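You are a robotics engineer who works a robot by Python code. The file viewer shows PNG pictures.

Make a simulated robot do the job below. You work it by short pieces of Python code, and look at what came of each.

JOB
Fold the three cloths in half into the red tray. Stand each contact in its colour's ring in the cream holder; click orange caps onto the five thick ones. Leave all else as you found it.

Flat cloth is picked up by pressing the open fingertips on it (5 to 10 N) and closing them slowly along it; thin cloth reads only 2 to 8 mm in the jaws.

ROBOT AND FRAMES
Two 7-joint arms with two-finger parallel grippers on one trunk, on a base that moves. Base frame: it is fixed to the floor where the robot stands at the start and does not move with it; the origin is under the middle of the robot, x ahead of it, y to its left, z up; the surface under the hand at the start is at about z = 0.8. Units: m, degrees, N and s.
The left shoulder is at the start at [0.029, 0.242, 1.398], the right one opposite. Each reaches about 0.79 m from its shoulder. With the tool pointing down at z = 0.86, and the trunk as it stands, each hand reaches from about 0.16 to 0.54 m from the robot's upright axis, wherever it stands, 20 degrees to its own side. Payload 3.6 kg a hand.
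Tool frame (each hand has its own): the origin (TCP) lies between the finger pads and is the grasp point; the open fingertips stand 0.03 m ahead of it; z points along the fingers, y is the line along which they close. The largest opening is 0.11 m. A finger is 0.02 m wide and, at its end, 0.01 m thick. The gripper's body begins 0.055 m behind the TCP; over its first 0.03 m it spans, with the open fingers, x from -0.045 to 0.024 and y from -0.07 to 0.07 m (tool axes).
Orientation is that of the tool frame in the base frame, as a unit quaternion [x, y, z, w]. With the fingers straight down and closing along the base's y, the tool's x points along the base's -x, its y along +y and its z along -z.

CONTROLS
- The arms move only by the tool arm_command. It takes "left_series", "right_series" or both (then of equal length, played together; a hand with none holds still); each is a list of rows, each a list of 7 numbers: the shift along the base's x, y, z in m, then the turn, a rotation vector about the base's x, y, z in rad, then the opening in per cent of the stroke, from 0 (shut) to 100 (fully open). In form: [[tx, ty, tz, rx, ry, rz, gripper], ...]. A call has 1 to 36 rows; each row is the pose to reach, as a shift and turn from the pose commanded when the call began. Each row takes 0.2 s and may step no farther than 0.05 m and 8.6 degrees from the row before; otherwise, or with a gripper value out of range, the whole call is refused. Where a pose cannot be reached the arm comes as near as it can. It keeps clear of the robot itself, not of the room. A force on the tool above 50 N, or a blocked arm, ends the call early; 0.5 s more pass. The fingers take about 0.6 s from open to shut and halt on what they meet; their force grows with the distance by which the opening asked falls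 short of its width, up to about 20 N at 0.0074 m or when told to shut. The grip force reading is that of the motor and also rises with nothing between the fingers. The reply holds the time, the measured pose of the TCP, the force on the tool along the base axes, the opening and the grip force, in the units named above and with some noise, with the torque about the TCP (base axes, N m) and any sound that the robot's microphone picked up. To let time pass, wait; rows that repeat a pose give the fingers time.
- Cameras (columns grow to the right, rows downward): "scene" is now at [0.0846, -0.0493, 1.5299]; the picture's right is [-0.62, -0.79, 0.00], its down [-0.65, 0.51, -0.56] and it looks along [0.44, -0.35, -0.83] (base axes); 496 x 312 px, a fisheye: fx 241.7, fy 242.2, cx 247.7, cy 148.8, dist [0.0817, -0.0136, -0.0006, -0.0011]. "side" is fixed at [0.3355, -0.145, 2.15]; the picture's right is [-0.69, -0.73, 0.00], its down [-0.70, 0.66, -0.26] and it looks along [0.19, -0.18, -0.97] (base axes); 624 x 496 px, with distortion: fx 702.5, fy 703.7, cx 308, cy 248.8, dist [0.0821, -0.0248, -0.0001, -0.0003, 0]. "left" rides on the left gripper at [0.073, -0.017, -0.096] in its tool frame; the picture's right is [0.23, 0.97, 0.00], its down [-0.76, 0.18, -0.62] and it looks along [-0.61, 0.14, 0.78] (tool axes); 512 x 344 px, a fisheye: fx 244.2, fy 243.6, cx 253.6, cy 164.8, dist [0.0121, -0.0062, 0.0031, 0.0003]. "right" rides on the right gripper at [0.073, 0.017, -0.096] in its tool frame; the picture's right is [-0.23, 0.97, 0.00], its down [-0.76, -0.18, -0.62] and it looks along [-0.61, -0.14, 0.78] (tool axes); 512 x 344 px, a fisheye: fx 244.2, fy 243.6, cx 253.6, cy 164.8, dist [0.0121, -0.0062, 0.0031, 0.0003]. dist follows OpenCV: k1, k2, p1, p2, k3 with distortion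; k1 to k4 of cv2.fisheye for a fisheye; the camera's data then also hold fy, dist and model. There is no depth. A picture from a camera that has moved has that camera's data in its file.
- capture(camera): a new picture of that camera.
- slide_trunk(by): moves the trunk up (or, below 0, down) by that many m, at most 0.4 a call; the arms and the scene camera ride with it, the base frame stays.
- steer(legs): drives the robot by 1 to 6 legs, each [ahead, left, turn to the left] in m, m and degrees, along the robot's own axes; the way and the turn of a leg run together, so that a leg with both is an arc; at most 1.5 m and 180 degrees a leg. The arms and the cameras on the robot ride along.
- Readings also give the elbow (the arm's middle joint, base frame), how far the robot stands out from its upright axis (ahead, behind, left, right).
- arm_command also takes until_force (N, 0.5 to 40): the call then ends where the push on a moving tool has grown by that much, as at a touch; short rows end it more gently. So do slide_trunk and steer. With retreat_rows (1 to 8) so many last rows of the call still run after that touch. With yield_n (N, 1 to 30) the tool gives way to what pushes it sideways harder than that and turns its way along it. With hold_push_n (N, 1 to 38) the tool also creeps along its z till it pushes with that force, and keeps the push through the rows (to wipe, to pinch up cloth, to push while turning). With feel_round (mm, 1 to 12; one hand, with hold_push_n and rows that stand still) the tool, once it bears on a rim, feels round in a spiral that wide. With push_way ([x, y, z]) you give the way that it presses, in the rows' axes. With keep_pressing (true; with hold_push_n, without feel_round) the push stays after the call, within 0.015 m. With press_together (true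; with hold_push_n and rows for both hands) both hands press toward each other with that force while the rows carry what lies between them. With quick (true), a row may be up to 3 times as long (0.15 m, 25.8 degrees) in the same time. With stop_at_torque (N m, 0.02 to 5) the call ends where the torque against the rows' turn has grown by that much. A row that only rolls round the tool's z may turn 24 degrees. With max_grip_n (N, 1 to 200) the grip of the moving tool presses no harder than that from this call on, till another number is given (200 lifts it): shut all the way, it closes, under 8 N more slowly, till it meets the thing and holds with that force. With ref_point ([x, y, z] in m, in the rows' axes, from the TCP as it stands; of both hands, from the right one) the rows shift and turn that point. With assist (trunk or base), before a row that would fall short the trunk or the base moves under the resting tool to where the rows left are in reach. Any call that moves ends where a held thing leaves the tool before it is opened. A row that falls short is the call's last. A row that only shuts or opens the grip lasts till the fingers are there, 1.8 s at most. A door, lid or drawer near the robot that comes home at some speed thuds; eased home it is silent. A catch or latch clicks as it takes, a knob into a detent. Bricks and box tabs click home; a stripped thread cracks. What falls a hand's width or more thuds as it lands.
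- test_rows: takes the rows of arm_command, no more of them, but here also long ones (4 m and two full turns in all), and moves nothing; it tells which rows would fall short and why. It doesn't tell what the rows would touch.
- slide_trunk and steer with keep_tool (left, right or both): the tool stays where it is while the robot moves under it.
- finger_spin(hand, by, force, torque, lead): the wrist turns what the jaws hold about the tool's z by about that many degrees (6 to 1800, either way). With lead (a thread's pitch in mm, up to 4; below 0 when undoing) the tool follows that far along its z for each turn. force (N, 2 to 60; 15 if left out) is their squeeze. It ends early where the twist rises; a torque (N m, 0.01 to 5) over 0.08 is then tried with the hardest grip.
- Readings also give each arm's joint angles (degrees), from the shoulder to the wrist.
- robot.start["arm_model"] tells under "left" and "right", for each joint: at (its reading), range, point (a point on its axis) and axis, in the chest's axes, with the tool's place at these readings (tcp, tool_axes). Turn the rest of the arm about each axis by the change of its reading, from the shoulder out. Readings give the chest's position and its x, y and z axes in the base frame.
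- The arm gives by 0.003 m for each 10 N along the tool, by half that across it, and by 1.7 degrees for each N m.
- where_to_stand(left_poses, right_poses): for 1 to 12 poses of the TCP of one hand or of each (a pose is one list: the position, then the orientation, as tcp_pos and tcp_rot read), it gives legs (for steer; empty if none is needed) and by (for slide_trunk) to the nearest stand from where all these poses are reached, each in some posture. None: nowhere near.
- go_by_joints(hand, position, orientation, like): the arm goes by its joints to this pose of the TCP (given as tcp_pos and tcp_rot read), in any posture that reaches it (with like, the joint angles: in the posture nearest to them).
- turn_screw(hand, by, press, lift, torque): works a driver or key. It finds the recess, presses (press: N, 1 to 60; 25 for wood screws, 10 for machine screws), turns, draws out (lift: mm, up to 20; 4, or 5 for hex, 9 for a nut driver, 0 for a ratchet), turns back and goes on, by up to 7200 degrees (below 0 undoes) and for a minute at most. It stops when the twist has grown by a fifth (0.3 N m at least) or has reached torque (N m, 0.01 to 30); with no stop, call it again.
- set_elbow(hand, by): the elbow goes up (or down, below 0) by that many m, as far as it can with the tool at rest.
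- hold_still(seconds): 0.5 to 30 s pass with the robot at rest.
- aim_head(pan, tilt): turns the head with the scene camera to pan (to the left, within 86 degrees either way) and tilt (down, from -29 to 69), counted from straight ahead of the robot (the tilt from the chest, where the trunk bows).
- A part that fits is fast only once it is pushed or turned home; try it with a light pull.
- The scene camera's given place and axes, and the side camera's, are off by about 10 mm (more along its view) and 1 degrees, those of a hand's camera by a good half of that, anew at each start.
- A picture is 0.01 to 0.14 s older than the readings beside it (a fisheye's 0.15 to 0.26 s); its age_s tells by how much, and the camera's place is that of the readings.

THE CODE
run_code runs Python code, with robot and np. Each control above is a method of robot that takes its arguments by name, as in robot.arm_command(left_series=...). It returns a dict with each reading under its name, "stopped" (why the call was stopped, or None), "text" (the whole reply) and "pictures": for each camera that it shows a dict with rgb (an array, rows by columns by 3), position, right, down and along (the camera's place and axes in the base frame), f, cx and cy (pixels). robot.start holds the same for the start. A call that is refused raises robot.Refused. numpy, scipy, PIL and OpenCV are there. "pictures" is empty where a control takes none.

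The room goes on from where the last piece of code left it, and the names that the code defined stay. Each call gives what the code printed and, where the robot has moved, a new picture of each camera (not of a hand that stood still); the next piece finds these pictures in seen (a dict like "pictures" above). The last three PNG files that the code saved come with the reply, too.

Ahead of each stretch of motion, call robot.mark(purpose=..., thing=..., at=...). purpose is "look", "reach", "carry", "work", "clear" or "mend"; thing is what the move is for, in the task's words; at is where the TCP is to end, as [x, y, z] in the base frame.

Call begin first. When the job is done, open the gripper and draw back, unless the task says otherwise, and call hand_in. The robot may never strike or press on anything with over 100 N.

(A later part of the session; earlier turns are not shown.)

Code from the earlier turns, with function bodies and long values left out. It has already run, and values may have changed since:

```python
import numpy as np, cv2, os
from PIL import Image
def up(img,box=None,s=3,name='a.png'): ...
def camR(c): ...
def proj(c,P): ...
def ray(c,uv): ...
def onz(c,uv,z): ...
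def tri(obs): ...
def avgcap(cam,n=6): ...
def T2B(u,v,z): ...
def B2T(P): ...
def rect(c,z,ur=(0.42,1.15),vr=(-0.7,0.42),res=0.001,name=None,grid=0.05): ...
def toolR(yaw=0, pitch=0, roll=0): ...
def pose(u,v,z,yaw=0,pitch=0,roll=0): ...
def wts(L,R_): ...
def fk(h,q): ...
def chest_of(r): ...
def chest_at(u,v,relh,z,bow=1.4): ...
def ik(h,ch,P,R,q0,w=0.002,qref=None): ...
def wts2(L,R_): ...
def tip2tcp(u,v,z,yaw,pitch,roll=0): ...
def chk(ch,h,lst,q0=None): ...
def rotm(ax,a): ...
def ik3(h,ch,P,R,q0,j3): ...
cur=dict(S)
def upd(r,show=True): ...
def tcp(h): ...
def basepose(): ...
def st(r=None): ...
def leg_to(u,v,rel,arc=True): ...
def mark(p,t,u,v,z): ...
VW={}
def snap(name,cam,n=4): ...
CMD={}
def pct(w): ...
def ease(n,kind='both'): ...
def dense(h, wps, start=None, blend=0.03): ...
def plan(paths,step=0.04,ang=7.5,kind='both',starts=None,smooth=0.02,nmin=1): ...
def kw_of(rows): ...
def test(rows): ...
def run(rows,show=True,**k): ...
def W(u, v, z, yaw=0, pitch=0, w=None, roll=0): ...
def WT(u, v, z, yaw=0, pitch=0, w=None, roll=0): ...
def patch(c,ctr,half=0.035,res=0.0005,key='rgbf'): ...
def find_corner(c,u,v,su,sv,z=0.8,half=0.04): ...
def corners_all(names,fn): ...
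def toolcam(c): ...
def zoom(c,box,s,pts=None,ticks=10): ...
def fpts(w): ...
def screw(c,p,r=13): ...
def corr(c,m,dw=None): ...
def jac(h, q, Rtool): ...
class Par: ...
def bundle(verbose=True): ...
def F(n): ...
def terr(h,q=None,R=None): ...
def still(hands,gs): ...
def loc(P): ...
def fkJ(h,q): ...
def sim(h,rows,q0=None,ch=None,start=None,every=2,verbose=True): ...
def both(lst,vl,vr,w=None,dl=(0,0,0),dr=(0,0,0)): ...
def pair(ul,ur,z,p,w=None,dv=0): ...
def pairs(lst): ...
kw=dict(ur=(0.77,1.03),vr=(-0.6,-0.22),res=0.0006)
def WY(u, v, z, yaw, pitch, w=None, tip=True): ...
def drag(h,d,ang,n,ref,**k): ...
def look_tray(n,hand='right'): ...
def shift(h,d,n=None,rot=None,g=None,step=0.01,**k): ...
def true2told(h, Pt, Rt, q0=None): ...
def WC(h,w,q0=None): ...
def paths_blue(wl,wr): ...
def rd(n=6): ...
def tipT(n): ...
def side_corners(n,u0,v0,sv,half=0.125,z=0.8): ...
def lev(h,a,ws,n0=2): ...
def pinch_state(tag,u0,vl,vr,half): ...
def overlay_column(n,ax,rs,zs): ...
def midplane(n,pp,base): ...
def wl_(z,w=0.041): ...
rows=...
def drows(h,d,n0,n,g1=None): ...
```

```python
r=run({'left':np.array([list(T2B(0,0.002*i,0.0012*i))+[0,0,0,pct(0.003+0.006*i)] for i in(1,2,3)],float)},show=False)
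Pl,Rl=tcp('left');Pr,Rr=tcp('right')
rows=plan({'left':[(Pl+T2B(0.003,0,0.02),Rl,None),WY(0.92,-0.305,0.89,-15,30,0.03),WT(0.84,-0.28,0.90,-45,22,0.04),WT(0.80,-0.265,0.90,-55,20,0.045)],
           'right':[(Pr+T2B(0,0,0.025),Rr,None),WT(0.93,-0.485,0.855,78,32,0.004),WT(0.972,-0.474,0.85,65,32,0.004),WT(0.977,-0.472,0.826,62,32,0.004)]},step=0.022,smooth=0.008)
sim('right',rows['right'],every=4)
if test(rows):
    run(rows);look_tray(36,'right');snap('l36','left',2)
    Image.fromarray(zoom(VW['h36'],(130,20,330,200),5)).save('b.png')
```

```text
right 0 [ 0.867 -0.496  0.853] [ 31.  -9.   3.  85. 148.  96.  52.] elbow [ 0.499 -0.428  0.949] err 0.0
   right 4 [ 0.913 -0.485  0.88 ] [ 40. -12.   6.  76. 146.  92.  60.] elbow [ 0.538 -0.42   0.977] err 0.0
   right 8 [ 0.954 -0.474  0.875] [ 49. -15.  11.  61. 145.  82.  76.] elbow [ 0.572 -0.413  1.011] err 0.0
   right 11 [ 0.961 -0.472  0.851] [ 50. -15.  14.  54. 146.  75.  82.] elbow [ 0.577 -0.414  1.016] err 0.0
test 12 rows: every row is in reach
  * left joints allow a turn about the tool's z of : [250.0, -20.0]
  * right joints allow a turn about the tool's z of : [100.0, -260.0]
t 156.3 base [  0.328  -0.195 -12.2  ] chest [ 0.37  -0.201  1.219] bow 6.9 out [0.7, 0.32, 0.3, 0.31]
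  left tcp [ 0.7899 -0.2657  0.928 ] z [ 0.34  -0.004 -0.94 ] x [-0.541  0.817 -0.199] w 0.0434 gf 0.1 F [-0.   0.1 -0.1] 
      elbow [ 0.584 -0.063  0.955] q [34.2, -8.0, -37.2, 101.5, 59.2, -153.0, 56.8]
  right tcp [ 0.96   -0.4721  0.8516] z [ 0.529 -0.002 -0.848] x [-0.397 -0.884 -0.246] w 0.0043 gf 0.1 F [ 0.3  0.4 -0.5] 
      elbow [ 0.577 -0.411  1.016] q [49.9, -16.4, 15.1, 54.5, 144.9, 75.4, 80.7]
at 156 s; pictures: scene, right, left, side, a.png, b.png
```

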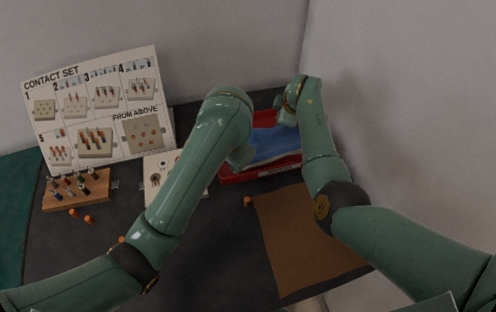

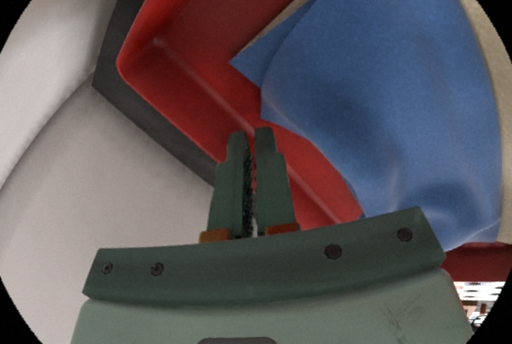

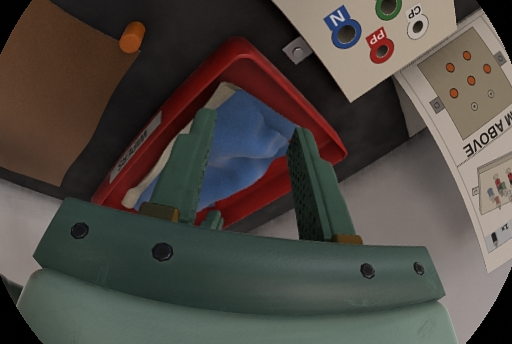

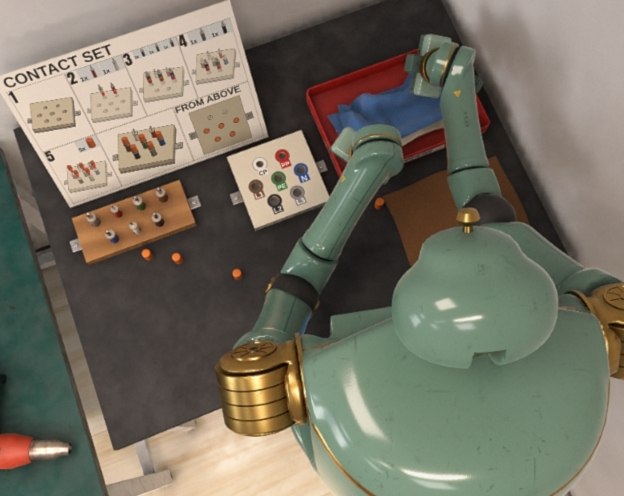

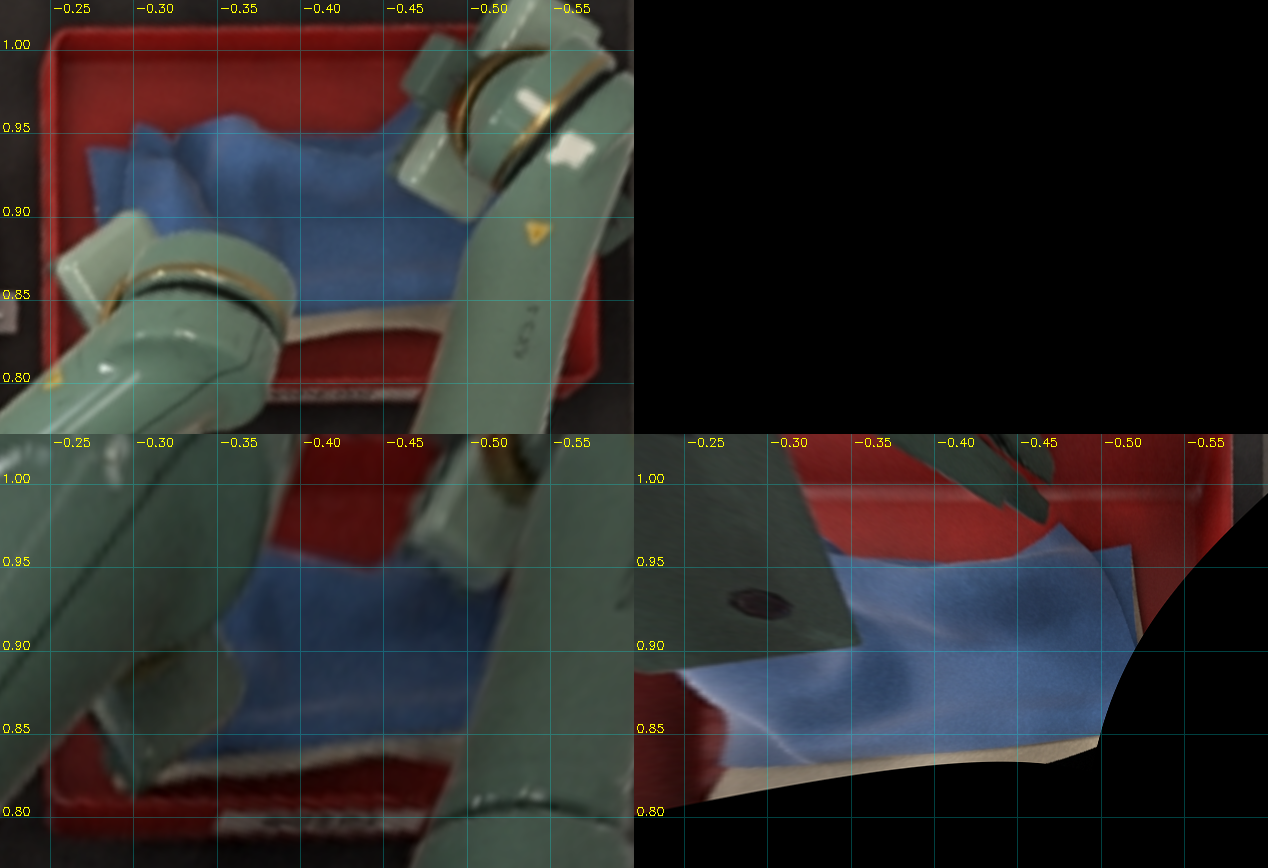

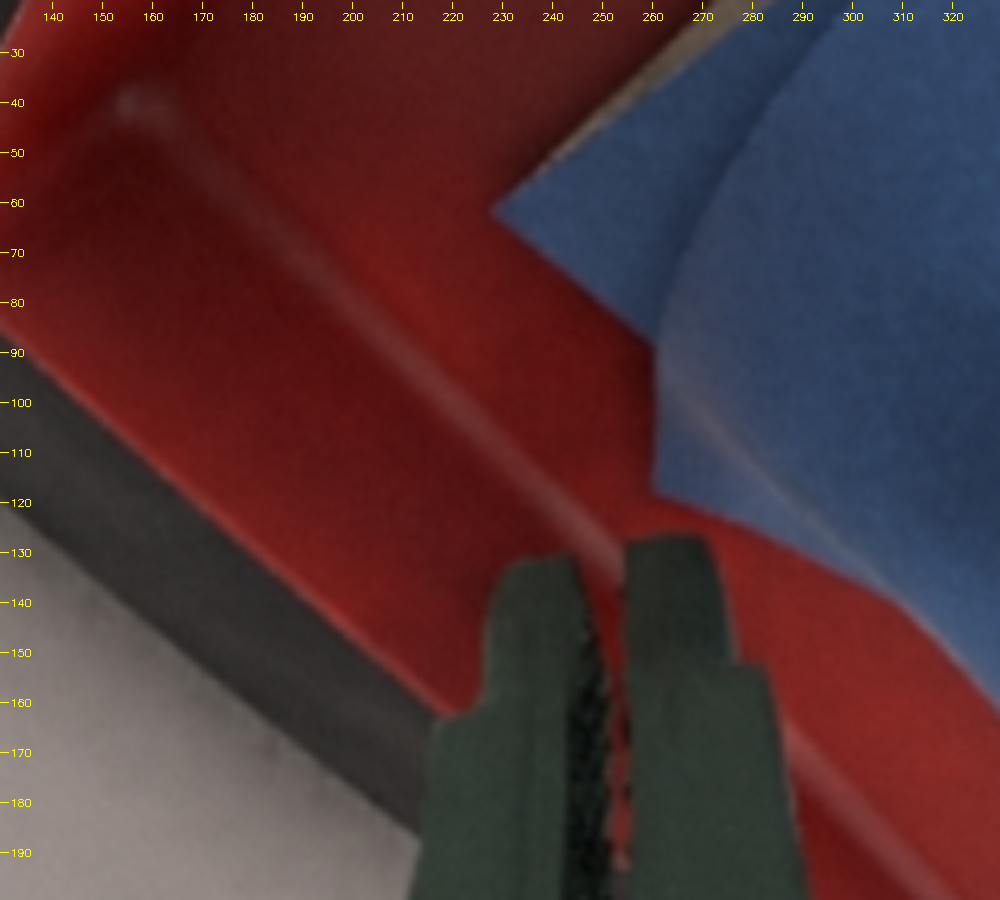

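```python
shift('right',(0.001,0.001,-0.009),n=2,show=False)
r=run({'right':drows('right',(0.004,-0.044),5,8)},hold_push_n=3,push_way=[0,0,-1])
look_tray(37,'right');snap('l37','left',2)
Image.fromarray(zoom(VW['l37'],(110,70,330,230),5)).save('b.png')
```

```text
* right joints allow a turn about the tool's z of : [110.0, -260.0]
t 160.2 base [  0.328  -0.195 -12.2  ] chest [ 0.37  -0.201  1.219] bow 6.9 out [0.72, 0.32, 0.3, 0.3]
  left tcp [ 0.7896 -0.2654  0.9283] z [ 0.342 -0.004 -0.94 ] x [-0.541  0.817 -0.201] w 0.0434 gf 0.1 F [0.1 0.  0.1] 
      elbow [ 0.584 -0.063  0.955] q [34.2, -8.0, -37.2, 101.5, 59.2, -153.0, 56.8]
  right tcp [ 0.9655 -0.514   0.8391] z [ 0.53  -0.001 -0.848] x [-0.394 -0.886 -0.245] w 0.004 gf 0.0 F [-0.1  1.3  3.6] 
      elbow [ 0.587 -0.439  1.026] q [53.5, -12.0, 19.1, 46.7, 149.2, 70.3, 78.2]
at 160 s; pictures: scene, right, side, a.png, b.png
```

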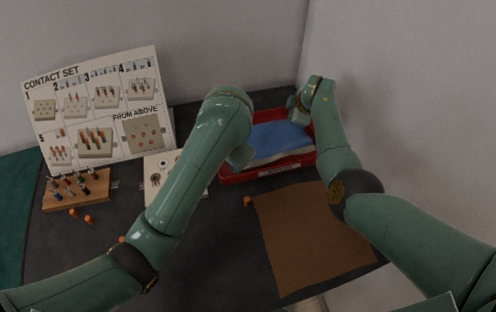

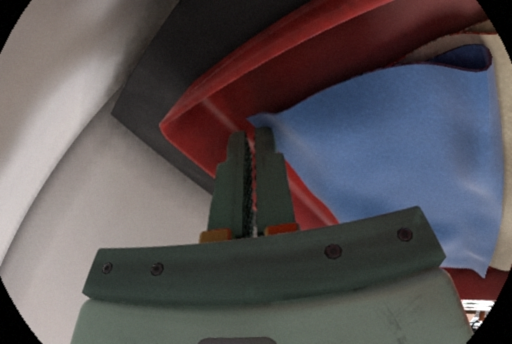

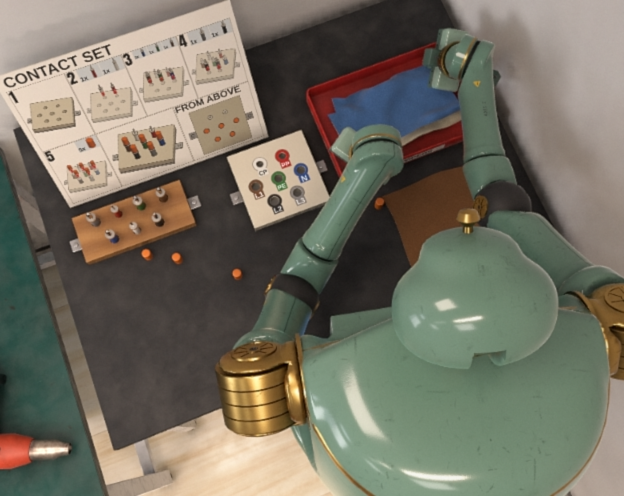

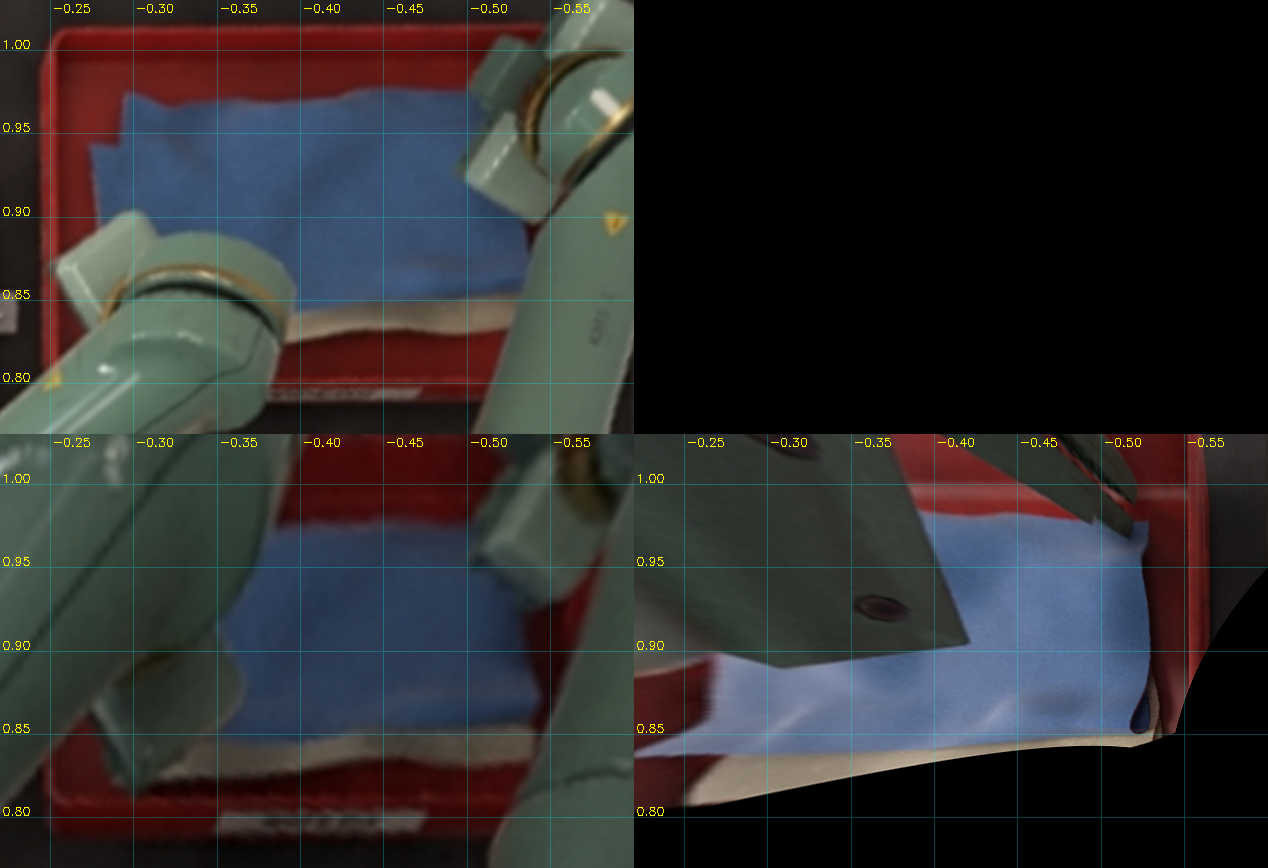

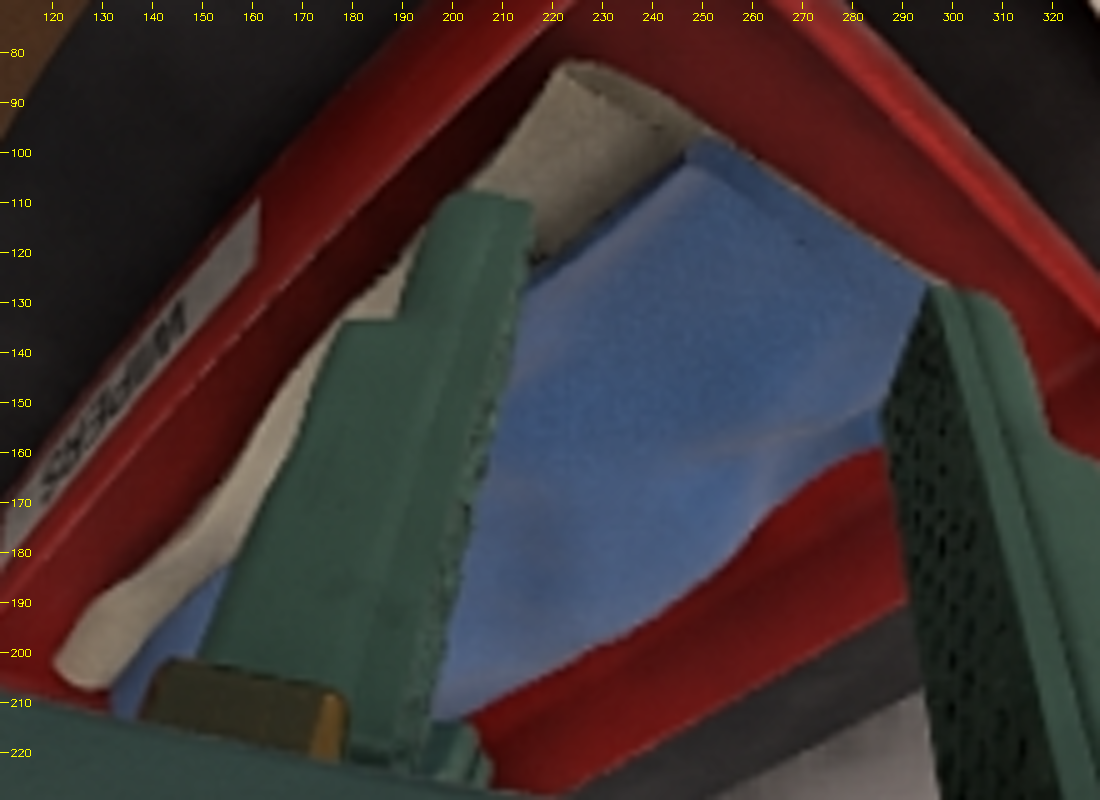

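```python
e,ea=terr('left')
rows=plan({'left':[WY(0.90,-0.295,0.88,-22,29,0.015),WY(0.965,-0.305,0.85,-8,31,0.004),WY(0.9696,-0.306,0.816,-6,31,0.004)]},step=0.022,smooth=0.008)
sim('left',rows['left'],every=5)
if test(rows):
    run(rows,show=False)
    r=run({'left':drows('left',(-0.009,0.020),5,5)},hold_push_n=3,push_way=[0,0,-1])
    look_tray(38,'left')
```

```text
left 0 [ 0.799 -0.268  0.926] [  36.   -6.  -38.  100.   58. -147.   57.] elbow [ 0.594 -0.055  0.959] err 0.0
   left 5 [ 0.886 -0.289  0.906] [  43.   -2.  -38.   85.   41. -108.   63.] elbow [ 0.631 -0.039  0.979] err 0.0
   left 10 [ 0.953 -0.304  0.852] [ 54.  -8. -42.  52.  27. -84.  70.] elbow [ 0.659 -0.081  1.023] err 0.0
   left 11 [ 0.954 -0.304  0.842] [ 54.  -9. -42.  49.  26. -82.  70.] elbow [ 0.659 -0.084  1.026] err 0.0
test 12 rows: every row is in reach
  * left joints allow a turn about the tool's z of : [270.0, -100.0]
t 165.4 base [  0.328  -0.195 -12.2  ] chest [ 0.369 -0.201  1.219] bow 6.9 out [0.72, 0.32, 0.3, 0.3]
  left tcp [ 0.9449 -0.2856  0.8342] z [ 0.513 -0.058 -0.856] x [-0.851  0.092 -0.517] w 0.0038 gf 0.0 F [ 0.3 -2.8  4. ] 
      elbow [ 0.649 -0.064  1.004] q [49.3, -5.5, -40.6, 57.1, 25.7, -84.7, 69.9]
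  right tcp [ 0.9654 -0.514   0.8392] z [ 0.531 -0.    -0.847] x [-0.395 -0.885 -0.247] w 0.0042 gf 0.2 F [0.3 1.9 3.1] 
      elbow [ 0.587 -0.439  1.026] q [53.5, -12.0, 19.1, 46.7, 149.2, 70.3, 78.2]
at 165 s; pictures: scene, left, side, a.png
```

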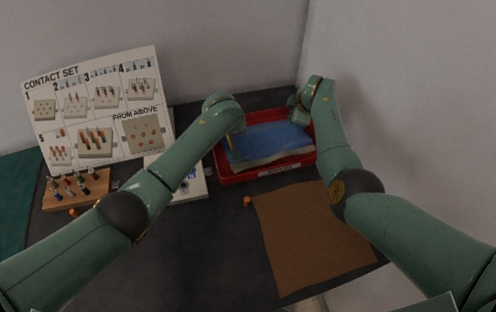

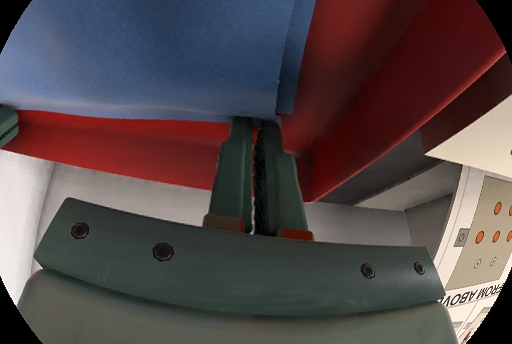

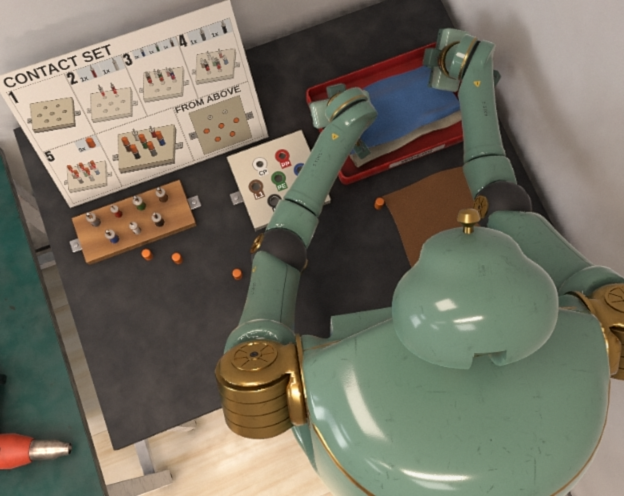

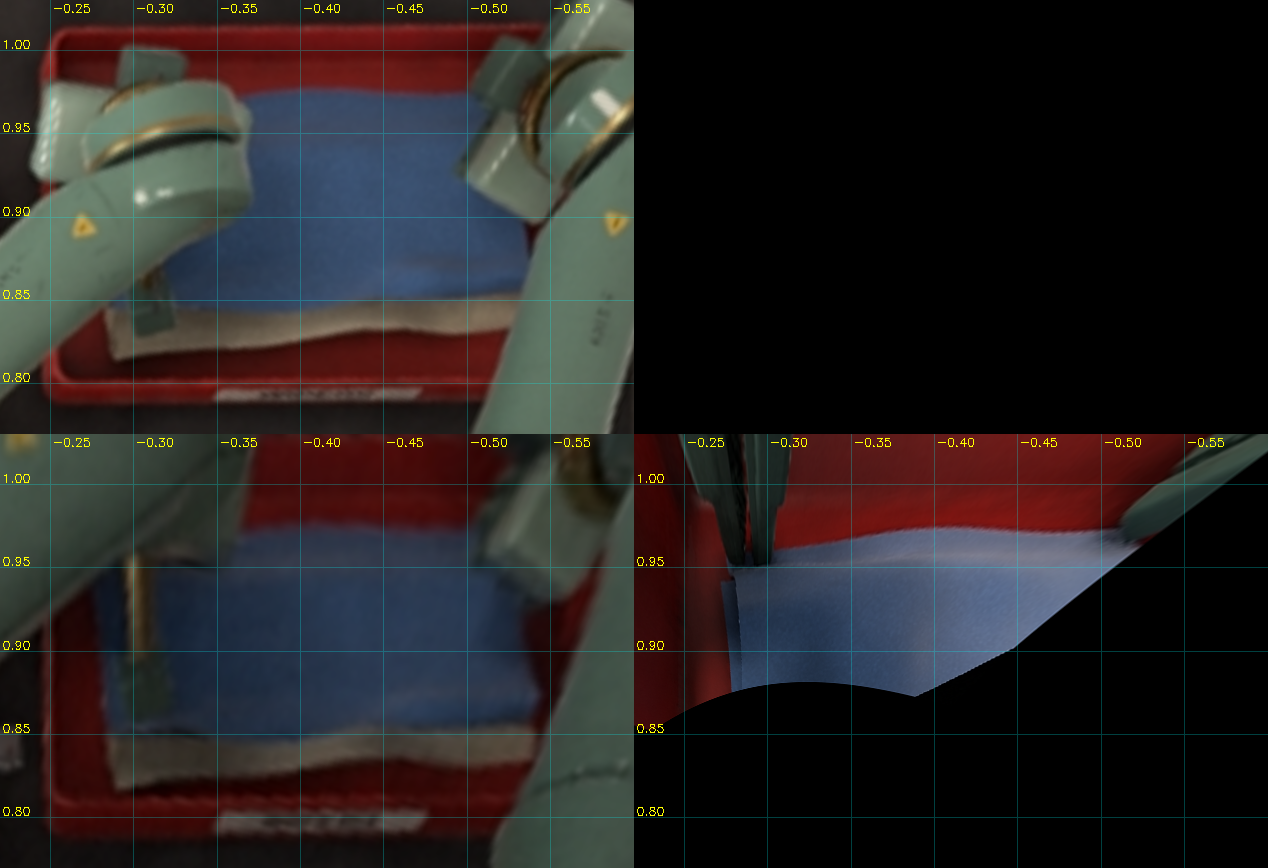

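```python
mark('clear','blue cloth',0.945,-0.286,0.885)
r=upd(robot.slide_trunk(by=0.05))
look_tray(39,'left');snap('r39','right',3)
Image.fromarray(rect(F('r39'),0.808,**kw)).save('b.png')
```

```text
t 166.6 base [  0.328  -0.195 -12.2  ] chest [ 0.358 -0.199  1.27 ] bow 4.8 out [0.72, 0.32, 0.31, 0.31]
  left tcp [ 0.9457 -0.2835  0.8818] z [ 0.513 -0.053 -0.857] x [-0.852  0.089 -0.516] w 0.004 gf 0.0 F [-0.3  0.3  0. ] 
      elbow [ 0.609 -0.109  1.057] q [44.0, -17.4, -15.0, 51.2, 3.0, -78.3, 53.5]
  right tcp [ 0.9661 -0.5153  0.887 ] z [ 0.528 -0.002 -0.849] x [-0.393 -0.887 -0.243] w 0.0043 gf 0.1 F [ 0.2  0.5 -0.1] 
      elbow [ 0.599 -0.421  1.117] q [61.6, -18.0, 51.0, 37.4, 129.6, 60.1, 70.7]
at 167 s; pictures: scene, right, left, side, a.png, b.png
```

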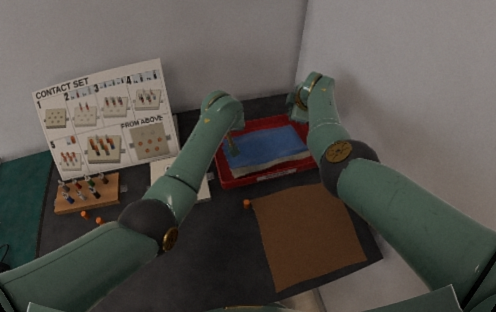

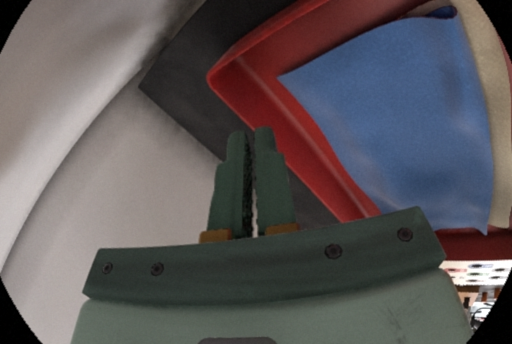

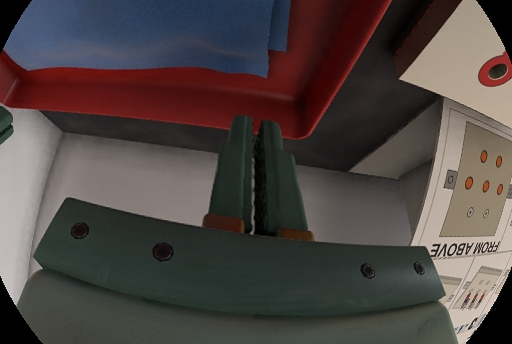

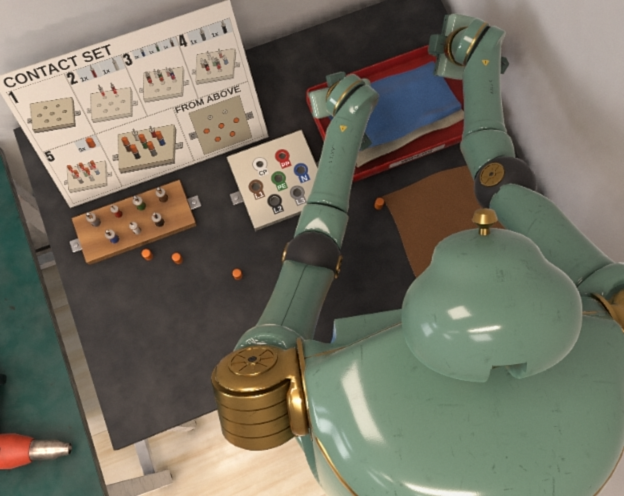

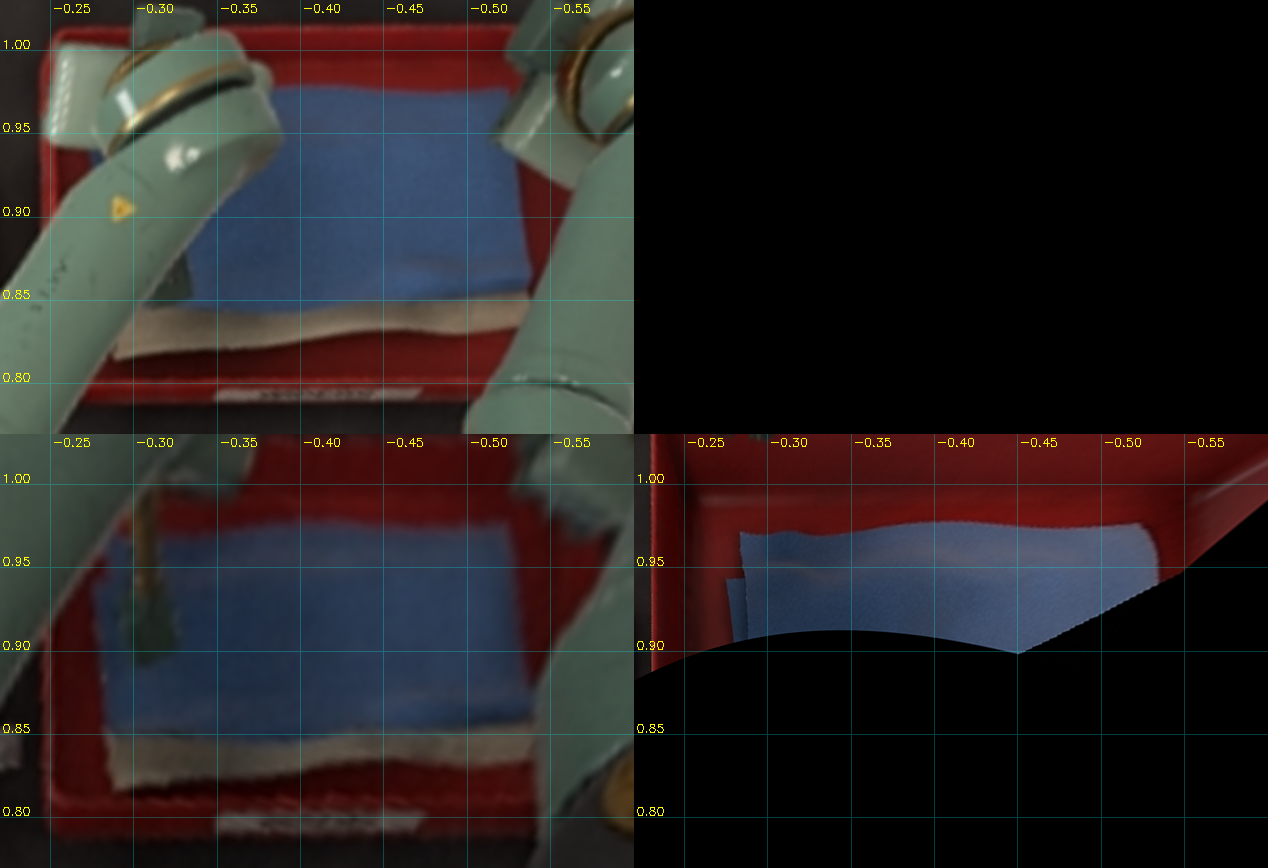

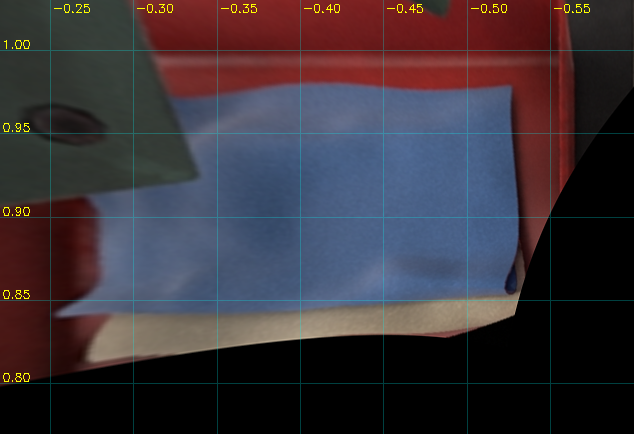

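```python
print('camera housing',B2T(onz(F('s6'),[(502,29),(499,42),(487,28)],1.02)))
wl=W(0.6035,-0.345,0.8365,-90,0,0.05);wr=W(0.601,-0.508,0.8365,90,0,0.05)
def paths_br(wl,wr):
    return {'right':[WT(0.84,-0.49,0.895,78,27,0.02),WT(0.72,-0.495,0.885,88,16,0.04),WT(0.62,-0.505,0.84,90,3,0.05),wr],
            'left':[WT(0.84,-0.29,0.895,-42,25,0.02),WT(0.73,-0.315,0.89,-75,13,0.04),WT(0.622,-0.34,0.845,-90,3,0.05),wl]}
rows=plan(paths_br(wl,wr),step=0.03)
qr,el=sim('right',rows['right'],every=2);ql,_=sim('left',rows['left'],every=3)
wl=WC('left',wl,ql);wr=WC('right',wr,qr);print(B2T(wl[0]),B2T(wl[1][:,2]),B2T(wr[0]),B2T(wr[1][:,2]))
rows=plan(paths_br(wl,wr),step=0.03);test(rows)
```

```text
camera housing [[ 0.8906 -0.5802  1.02  ]
 [ 0.8693 -0.5648  1.02  ]
 [ 0.9022 -0.5565  1.02  ]]
   right 0 [ 0.953 -0.513  0.89 ] [ 56. -19.  40.  46. 136.  68.  68.] elbow [ 0.586 -0.411  1.096] err 0.0
   right 2 [ 0.917 -0.506  0.899] [ 45. -19.  26.  64. 140.  82.  62.] elbow [ 0.554 -0.397  1.057] err 0.0
   right 4 [ 0.871 -0.498  0.911] [ 36. -19.  18.  81. 138.  95.  53.] elbow [ 0.518 -0.385  1.027] err 0.0
   right 6 [ 0.817 -0.491  0.921] [ 27. -18.  12.  95. 133. 109.  42.] elbow [ 0.482 -0.378  1.003] err 0.0
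   right 8 [ 0.766 -0.493  0.918] [ 21. -15.   8. 105. 128. 122.  32.] elbow [ 0.451 -0.388  0.985] err 0.0
   right 10 [ 0.714 -0.495  0.913] [ 15. -10.   5. 113. 124. 135.  23.] elbow [ 0.416 -0.406  0.97 ] err 0.0
   right 12 [ 0.667 -0.5    0.893] [  9.  -5.   3. 116. 120. 144.  18.] elbow [ 0.382 -0.424  0.96 ] err 0.0
   right 14 [ 0.627 -0.504  0.873] [  4.  -1.   2. 118. 118. 150.  15.] elbow [ 0.353 -0.439  0.956] err 0.0
   right 16 [ 0.607 -0.507  0.848] [  1.  -3.   3. 116. 120. 145.  16.] elbow [ 0.337 -0.429  0.955] err 0.0
   right 17 [ 0.601 -0.508  0.837] [  0.  -4.   4. 115. 121. 142.  16.] elbow [ 0.334 -0.423  0.955] err 0.0
   left 0 [ 0.934 -0.284  0.886] [ 42. -18. -15.  55.   4. -82.  51.] elbow [ 0.602 -0.108  1.05 ] err 0.0
   left 3 [ 0.886 -0.287  0.902] [ 34. -19. -19.  70.   8. -97.  40.] elbow [ 0.568 -0.109  1.027] err 0.0
   left 6 [ 0.819 -0.292  0.922] [  27.  -19.  -26.   84.   17. -115.   31.] elbow [ 0.536 -0.106  1.009] err 0.0
   left 9 [ 0.749 -0.309  0.92 ] [  23.  -19.  -34.   90.   32. -132.   25.] elbow [ 0.515 -0.105  1.001] err 0.0
   left 12 [ 0.674 -0.327  0.898] [  18.  -19.  -41.   92.   42. -141.   24.] elbow [ 0.488 -0.102  0.992] err 0.0
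   left 15 [ 0.617 -0.341  0.864] [  15.  -18.  -47.   89.   45. -139.   22.] elbow [ 0.469 -0.097  0.986] err 0.0
   left 17 [ 0.603 -0.345  0.837] [  15.  -17.  -49.   85.   45. -131.   21.] elbow [ 0.473 -0.09   0.984] err 0.0
[ 0.6031 -0.3433  0.8352] [ 0.0004  0.006  -1.    ] [ 0.6012 -0.5096  0.8366] [ 0.0005 -0.0077 -1.    ]
test 18 rows: every row is in reach
at 167 s; pictures: scene, side
```

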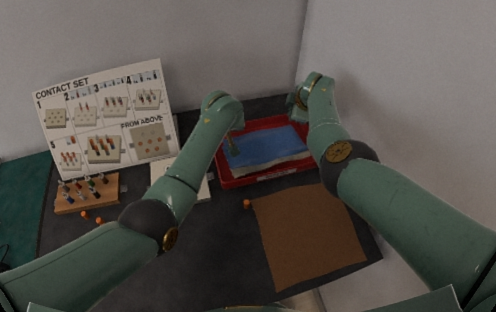

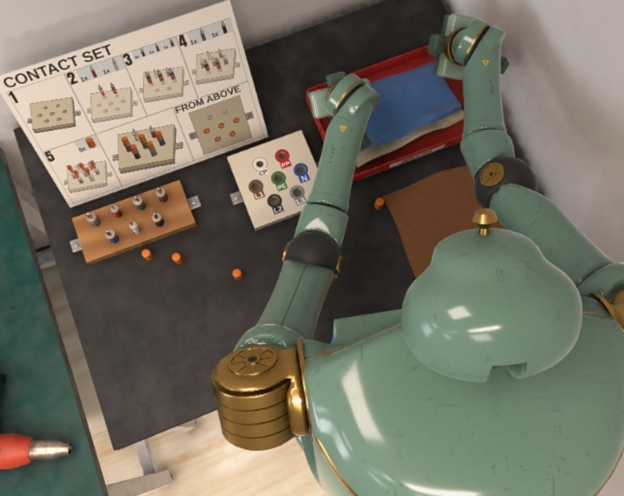

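```python
mark('reach','brown cloth',0.601,-0.508,0.83)
run(rows)
TQ0={h:B2T(cur[h+'_wrist_torque']) for h in('left','right')}
snap('l40','left',3);snap('r40','right',3);snap('s40','side',3)
for n,v0,sv in(('l40',-0.309,1),('r40',-0.559,-1)):
    a,b=side_corners(n,0.614,v0,sv);print(n,a,b,'tip',tipT(n))
rect(F('s40'),0.811,name='a.png',**kw);
```

```text
* left joints allow a turn about the tool's z of : [210.0, -10.0]
  * right joints allow a turn about the tool's z of : [50.0, -230.0]
t 171.7 base [  0.328  -0.195 -12.2  ] chest [ 0.357 -0.199  1.269] bow 4.8 out [0.39, 0.32, 0.3, 0.35]
  left tcp [ 0.6027 -0.3437  0.8353] z [-0.001  0.013 -1.   ] x [0.002 1.    0.013] w 0.049 gf 0.0 F [-0.1  0.3  0.2] 
      elbow [ 0.541 -0.065  0.993] q [28.2, -8.5, -64.5, 84.6, 64.0, -128.8, 35.5]
  right tcp [ 0.6006 -0.5102  0.8374] z [ 0.001 -0.003 -1.   ] x [-0.006 -1.     0.003] w 0.049 gf 0.0 F [-0.2  0.2 -0.2] 
      elbow [ 0.32  -0.492  0.959] q [0.4, 10.3, -5.4, 115.1, 135.5, 141.0, 33.3]
l40 [ 0.7413 -0.3132  0.8   ] [ 0.488 -0.309  0.8  ] tip [ 0.6027 -0.3455  0.8067]
r40 [ 0.7382 -0.5619  0.8   ] [ 0.4865 -0.5569  0.8   ] tip [ 0.5993 -0.5084  0.807 ]
at 172 s; pictures: scene, right, left, side, a.png
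```

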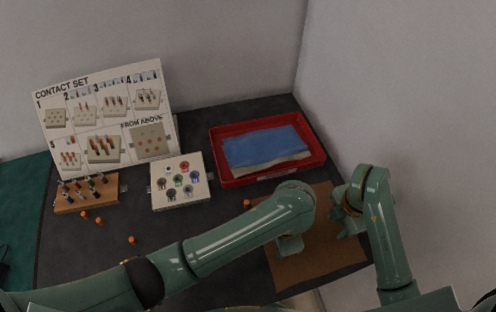

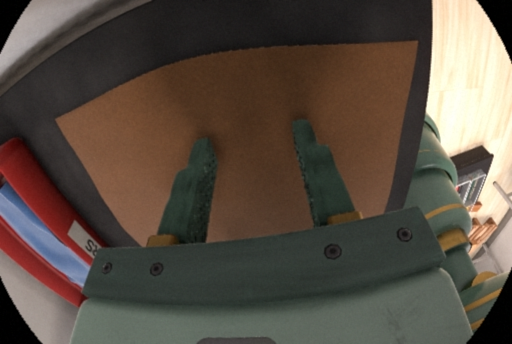

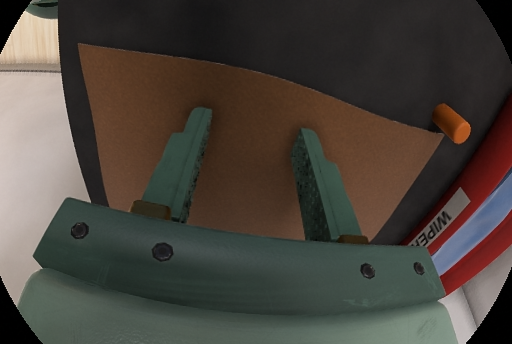

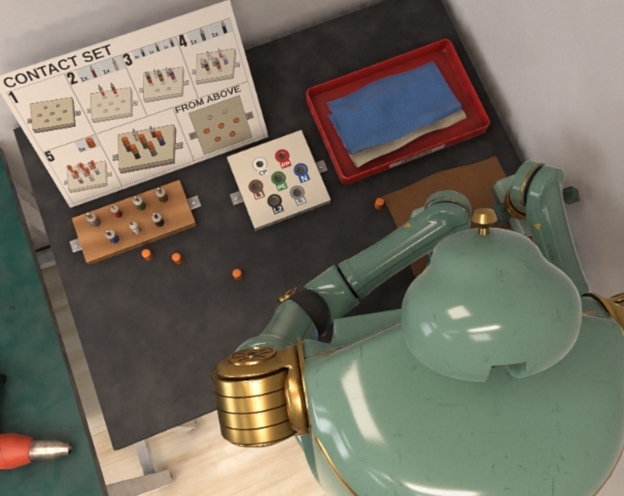

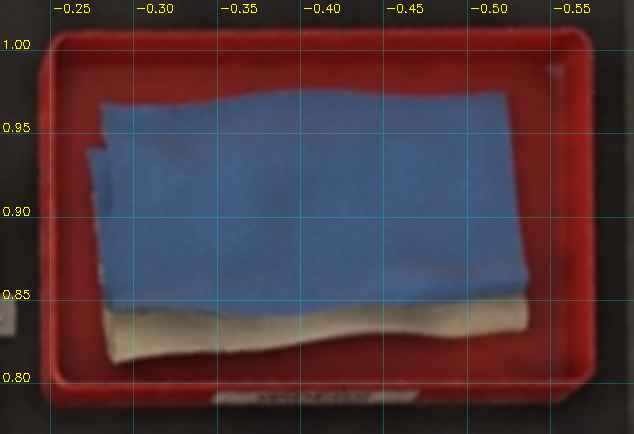

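```python
mark('work','brown cloth',0.601,-0.508,0.83)
g=CMD['left']
r=run(still(('left','right'),[g]*6+[pct(w) for w in(0.043,0.036,0.029,0.022,0.015,0.008)]+[0,0]),hold_push_n=8)
pinch_state(41,0.614,-0.311,-0.559,0.105)
```

```text
STOPPED: stopped in row 11 (right hand): the held thing left the tool; the commanded pose is now the measured one
  * left_mean force : [0.54, 0.59, 6.51]
  * right_mean force : [-0.28, 0.43, 6.32]
  * left joints allow a turn about the tool's z of : [210.0, -10.0]
  * right joints allow a turn about the tool's z of : [40.0, -230.0]
  * stopped in row 11 (right hand) : the held thing left the tool; the commanded pose is now the measured one
t 175.4 base [  0.328  -0.195 -12.2  ] chest [ 0.356 -0.199  1.269] bow 4.8 out [0.39, 0.32, 0.3, 0.35]
  left tcp [ 0.6027 -0.3434  0.83  ] z [ 0.003  0.005 -1.   ] x [0.009 1.    0.005] w 0.0152 gf 0.1 F [0.1 0.5 0.4] 
      elbow [ 0.542 -0.063  0.993] q [28.3, -8.1, -65.2, 84.2, 62.7, -126.4, 34.0]
  right tcp [ 0.6001 -0.5096  0.8305] z [ 0.004 -0.005 -1.   ] x [-0.016 -1.     0.005] w 0.0147 gf 0.1 F [0.4 0.5 1.5] 
      elbow [ 0.318 -0.483  0.958] q [-0.2, 8.6, -4.3, 114.3, 135.4, 138.5, 33.6]
l41 [ 0.7272 -0.3135  0.8   ] [ 0.5054 -0.3078  0.8   ] tip [ 0.6029 -0.3454  0.8014] far-near 0.0269 load centre -0.0652
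r41 [ 0.7223 -0.5613  0.8   ] [ 0.4984 -0.5522  0.8   ] tip [ 0.5989 -0.5078  0.8002] far-near 0.0228 load centre -0.012
at 175 s; pictures: scene, right, left, side
```

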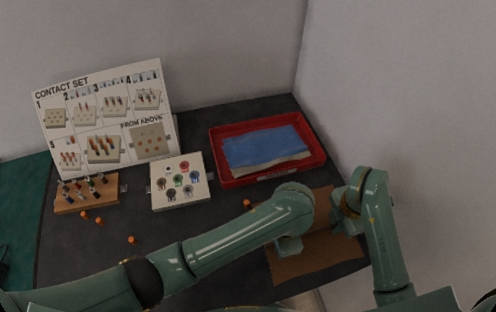

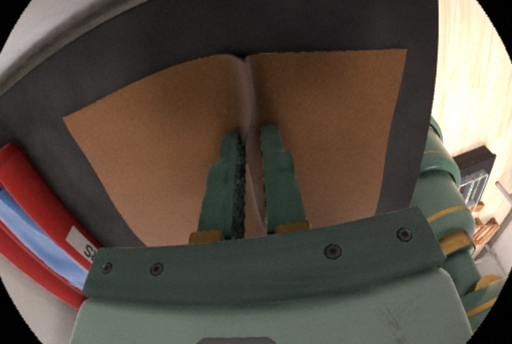

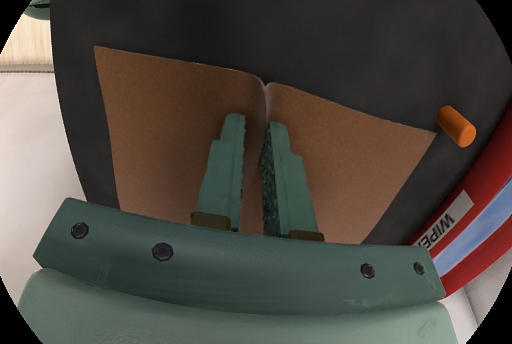

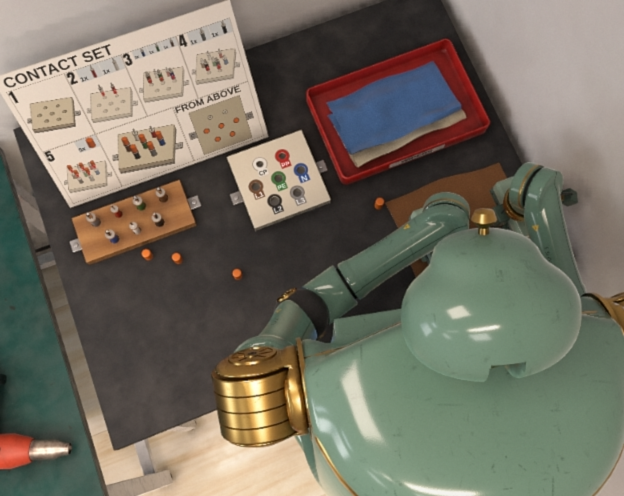

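```python
CMD['left']=CMD['right']=pct(0.015)
r=run(still(('left','right'),[pct(0.015)]*2+[0,0]),hold_push_n=4)
pinch_state(42,0.614,-0.311,-0.559,0.105)
VL,VR=-0.324,-0.4885
o={h:np.array([[0,0,0.003,0,0,0,0],[0,0,0.005,0,0,0,0]],float) for h in('left','right')}
stt={h:(tcp(h)[0]+[0,0,0.005],tcp(h)[1]) for h in o}
pl,pr=B2T(tcp('left')[0]),B2T(tcp('right')[0]);print(pl[1]-pr[1])
rows=plan({'left':[WT(pl[0]+0.004,pl[1],0.85,-90,5),WT(0.655,pl[1],0.92,-90,24),WT(0.73,pl[1]+0.003,0.972,-90,35)],'right':[WT(pr[0]+0.006,pr[1]+0.001,0.851,90,5),WT(0.656,pr[1]+0.001,0.921,90,24),WT(0.731,pr[1]+0.004,0.973,90,35)]},step=0.02,ang=5,starts=stt)
rows={h:np.r_[o[h],rows[h]+[0,0,0.005,0,0,0,0]] for h in o}
q,el=sim('right',rows['right'],every=2);test(rows)
```

```text
* left_mean force : [1.21, 0.41, 3.93]
  * right_mean force : [-0.61, 0.78, 3.77]
  * left joints allow a turn about the tool's z of : [210.0, -10.0]
  * right joints allow a turn about the tool's z of : [40.0, -230.0]
t 181.1 base [  0.328  -0.195 -12.2  ] chest [ 0.356 -0.198  1.269] bow 4.8 out [0.39, 0.32, 0.3, 0.35]
  left tcp [ 0.6029 -0.3436  0.8297] z [ 0.008  0.004 -1.   ] x [0.009 1.    0.004] w 0.0029 gf 4.5 F [1.8 0.2 3. ] 
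      elbow [ 0.542 -0.063  0.993] q [28.3, -8.1, -65.3, 84.0, 62.4, -126.2, 33.8]
  right tcp [ 0.6005 -0.5097  0.8304] z [ 0.004 -0.005 -1.   ] x [-0.016 -1.     0.005] w 0.0022 gf 19.8 F [-1.   0.6  4. ] 
      elbow [ 0.319 -0.483  0.958] q [-0.1, 8.5, -4.2, 114.1, 135.4, 138.4, 33.6]
l42 [ 0.7271 -0.317   0.8   ] [ 0.5072 -0.3078  0.8   ] tip [ 0.6032 -0.3457  0.8011] far-near 0.0279 load centre -0.0022
r42 [ 0.7188 -0.5603  0.8   ] [ 0.5019 -0.5538  0.8   ] tip [ 0.5994 -0.508   0.8001] far-near 0.0218 load centre -0.013
0.16605303096042395
   right 0 [ 0.6   -0.51   0.833] [  0.   9.  -4. 114. 135. 139.  33.] elbow [ 0.319 -0.485  0.958] err 0.0
   right 2 [ 0.601 -0.509  0.845] [  0.  10.  -5. 117. 135. 142.  33.] elbow [ 0.318 -0.491  0.959] err 0.0
   right 4 [ 0.604 -0.509  0.872] [  1.  13.  -6. 122. 135. 146.  32.] elbow [ 0.319 -0.505  0.962] err 0.0
   right 6 [ 0.618 -0.509  0.905] [  1.  11.  -3. 128. 136. 144.  32.] elbow [ 0.321 -0.498  0.96 ] err 0.0
   right 8 [ 0.64  -0.509  0.94 ] [  2.   7.   0. 133. 139. 137.  33.] elbow [ 0.33  -0.477  0.957] err 0.0
   right 10 [ 0.669 -0.508  0.966] [  6.   4.   1. 132. 140. 134.  33.] elbow [ 0.354 -0.468  0.957] err 0.0
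   right 12 [ 0.696 -0.506  0.985] [ 10.   2.   1. 131. 141. 131.  34.] elbow [ 0.378 -0.461  0.96 ] err 0.0
   right 14 [ 0.714 -0.506  0.998] [ 12.   0.   1. 129. 142. 129.  34.] elbow [ 0.393 -0.455  0.962] err 0.0
test 15 rows: every row is in reach
at 181 s; pictures: scene, right, left, side
```

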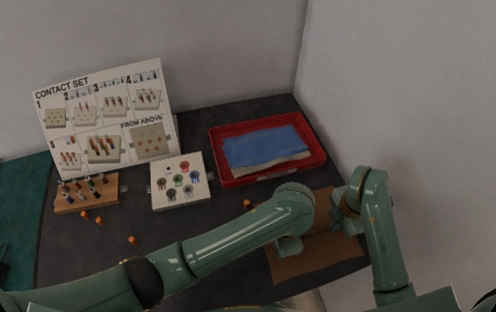

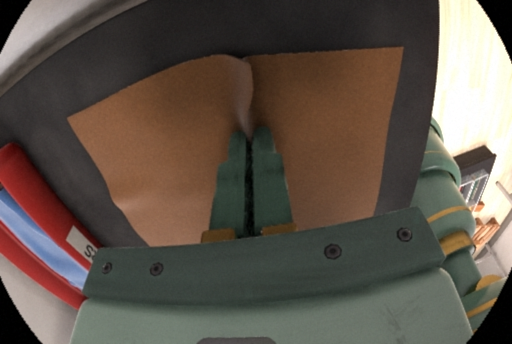

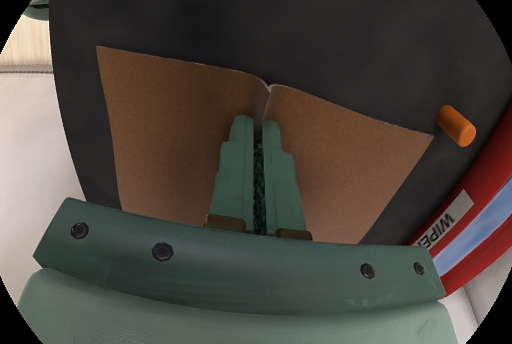

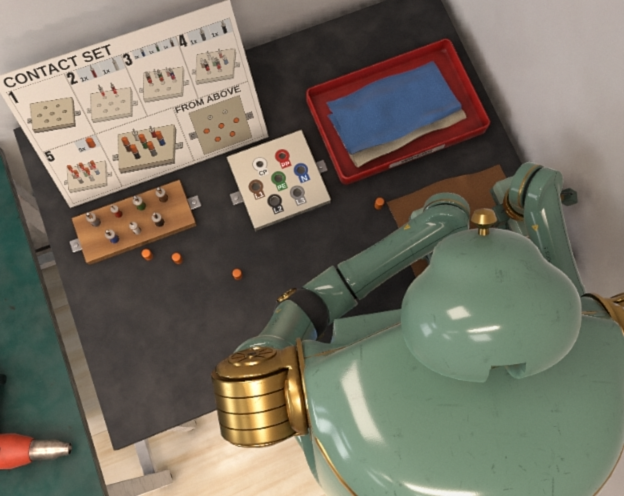

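```python
rows={h:np.r_[v[:1],v] for h,v in rows.items()}
run(rows)
```

```text
* left joints allow a turn about the tool's z of : [240.0, -40.0]
  * right joints allow a turn about the tool's z of : [20.0, -240.0]
t 185.6 base [  0.328  -0.195 -12.2  ] chest [ 0.357 -0.199  1.269] bow 4.8 out [0.47, 0.32, 0.3, 0.34]
  left tcp [ 0.7131 -0.3414  0.9949] z [ 0.568  0.001 -0.823] x [-0.001  1.     0.001] w 0.0027 gf 3.2 F [-0.5  0.1 -0.5] 
      elbow [ 0.599 -0.078  1.031] q [41.3, -8.7, -65.1, 99.9, 60.6, -154.1, 49.1]
  right tcp [ 0.7141 -0.5048  0.995 ] z [ 0.576  0.002 -0.818] x [ 0.006 -1.     0.002] w 0.0022 gf 19.0 F [ 0.   0.4 -0.6] 
      elbow [ 0.392 -0.449  0.962] q [11.9, -1.0, 1.8, 129.5, 141.6, 127.8, 33.7]
at 186 s; pictures: scene, right, left, side
```

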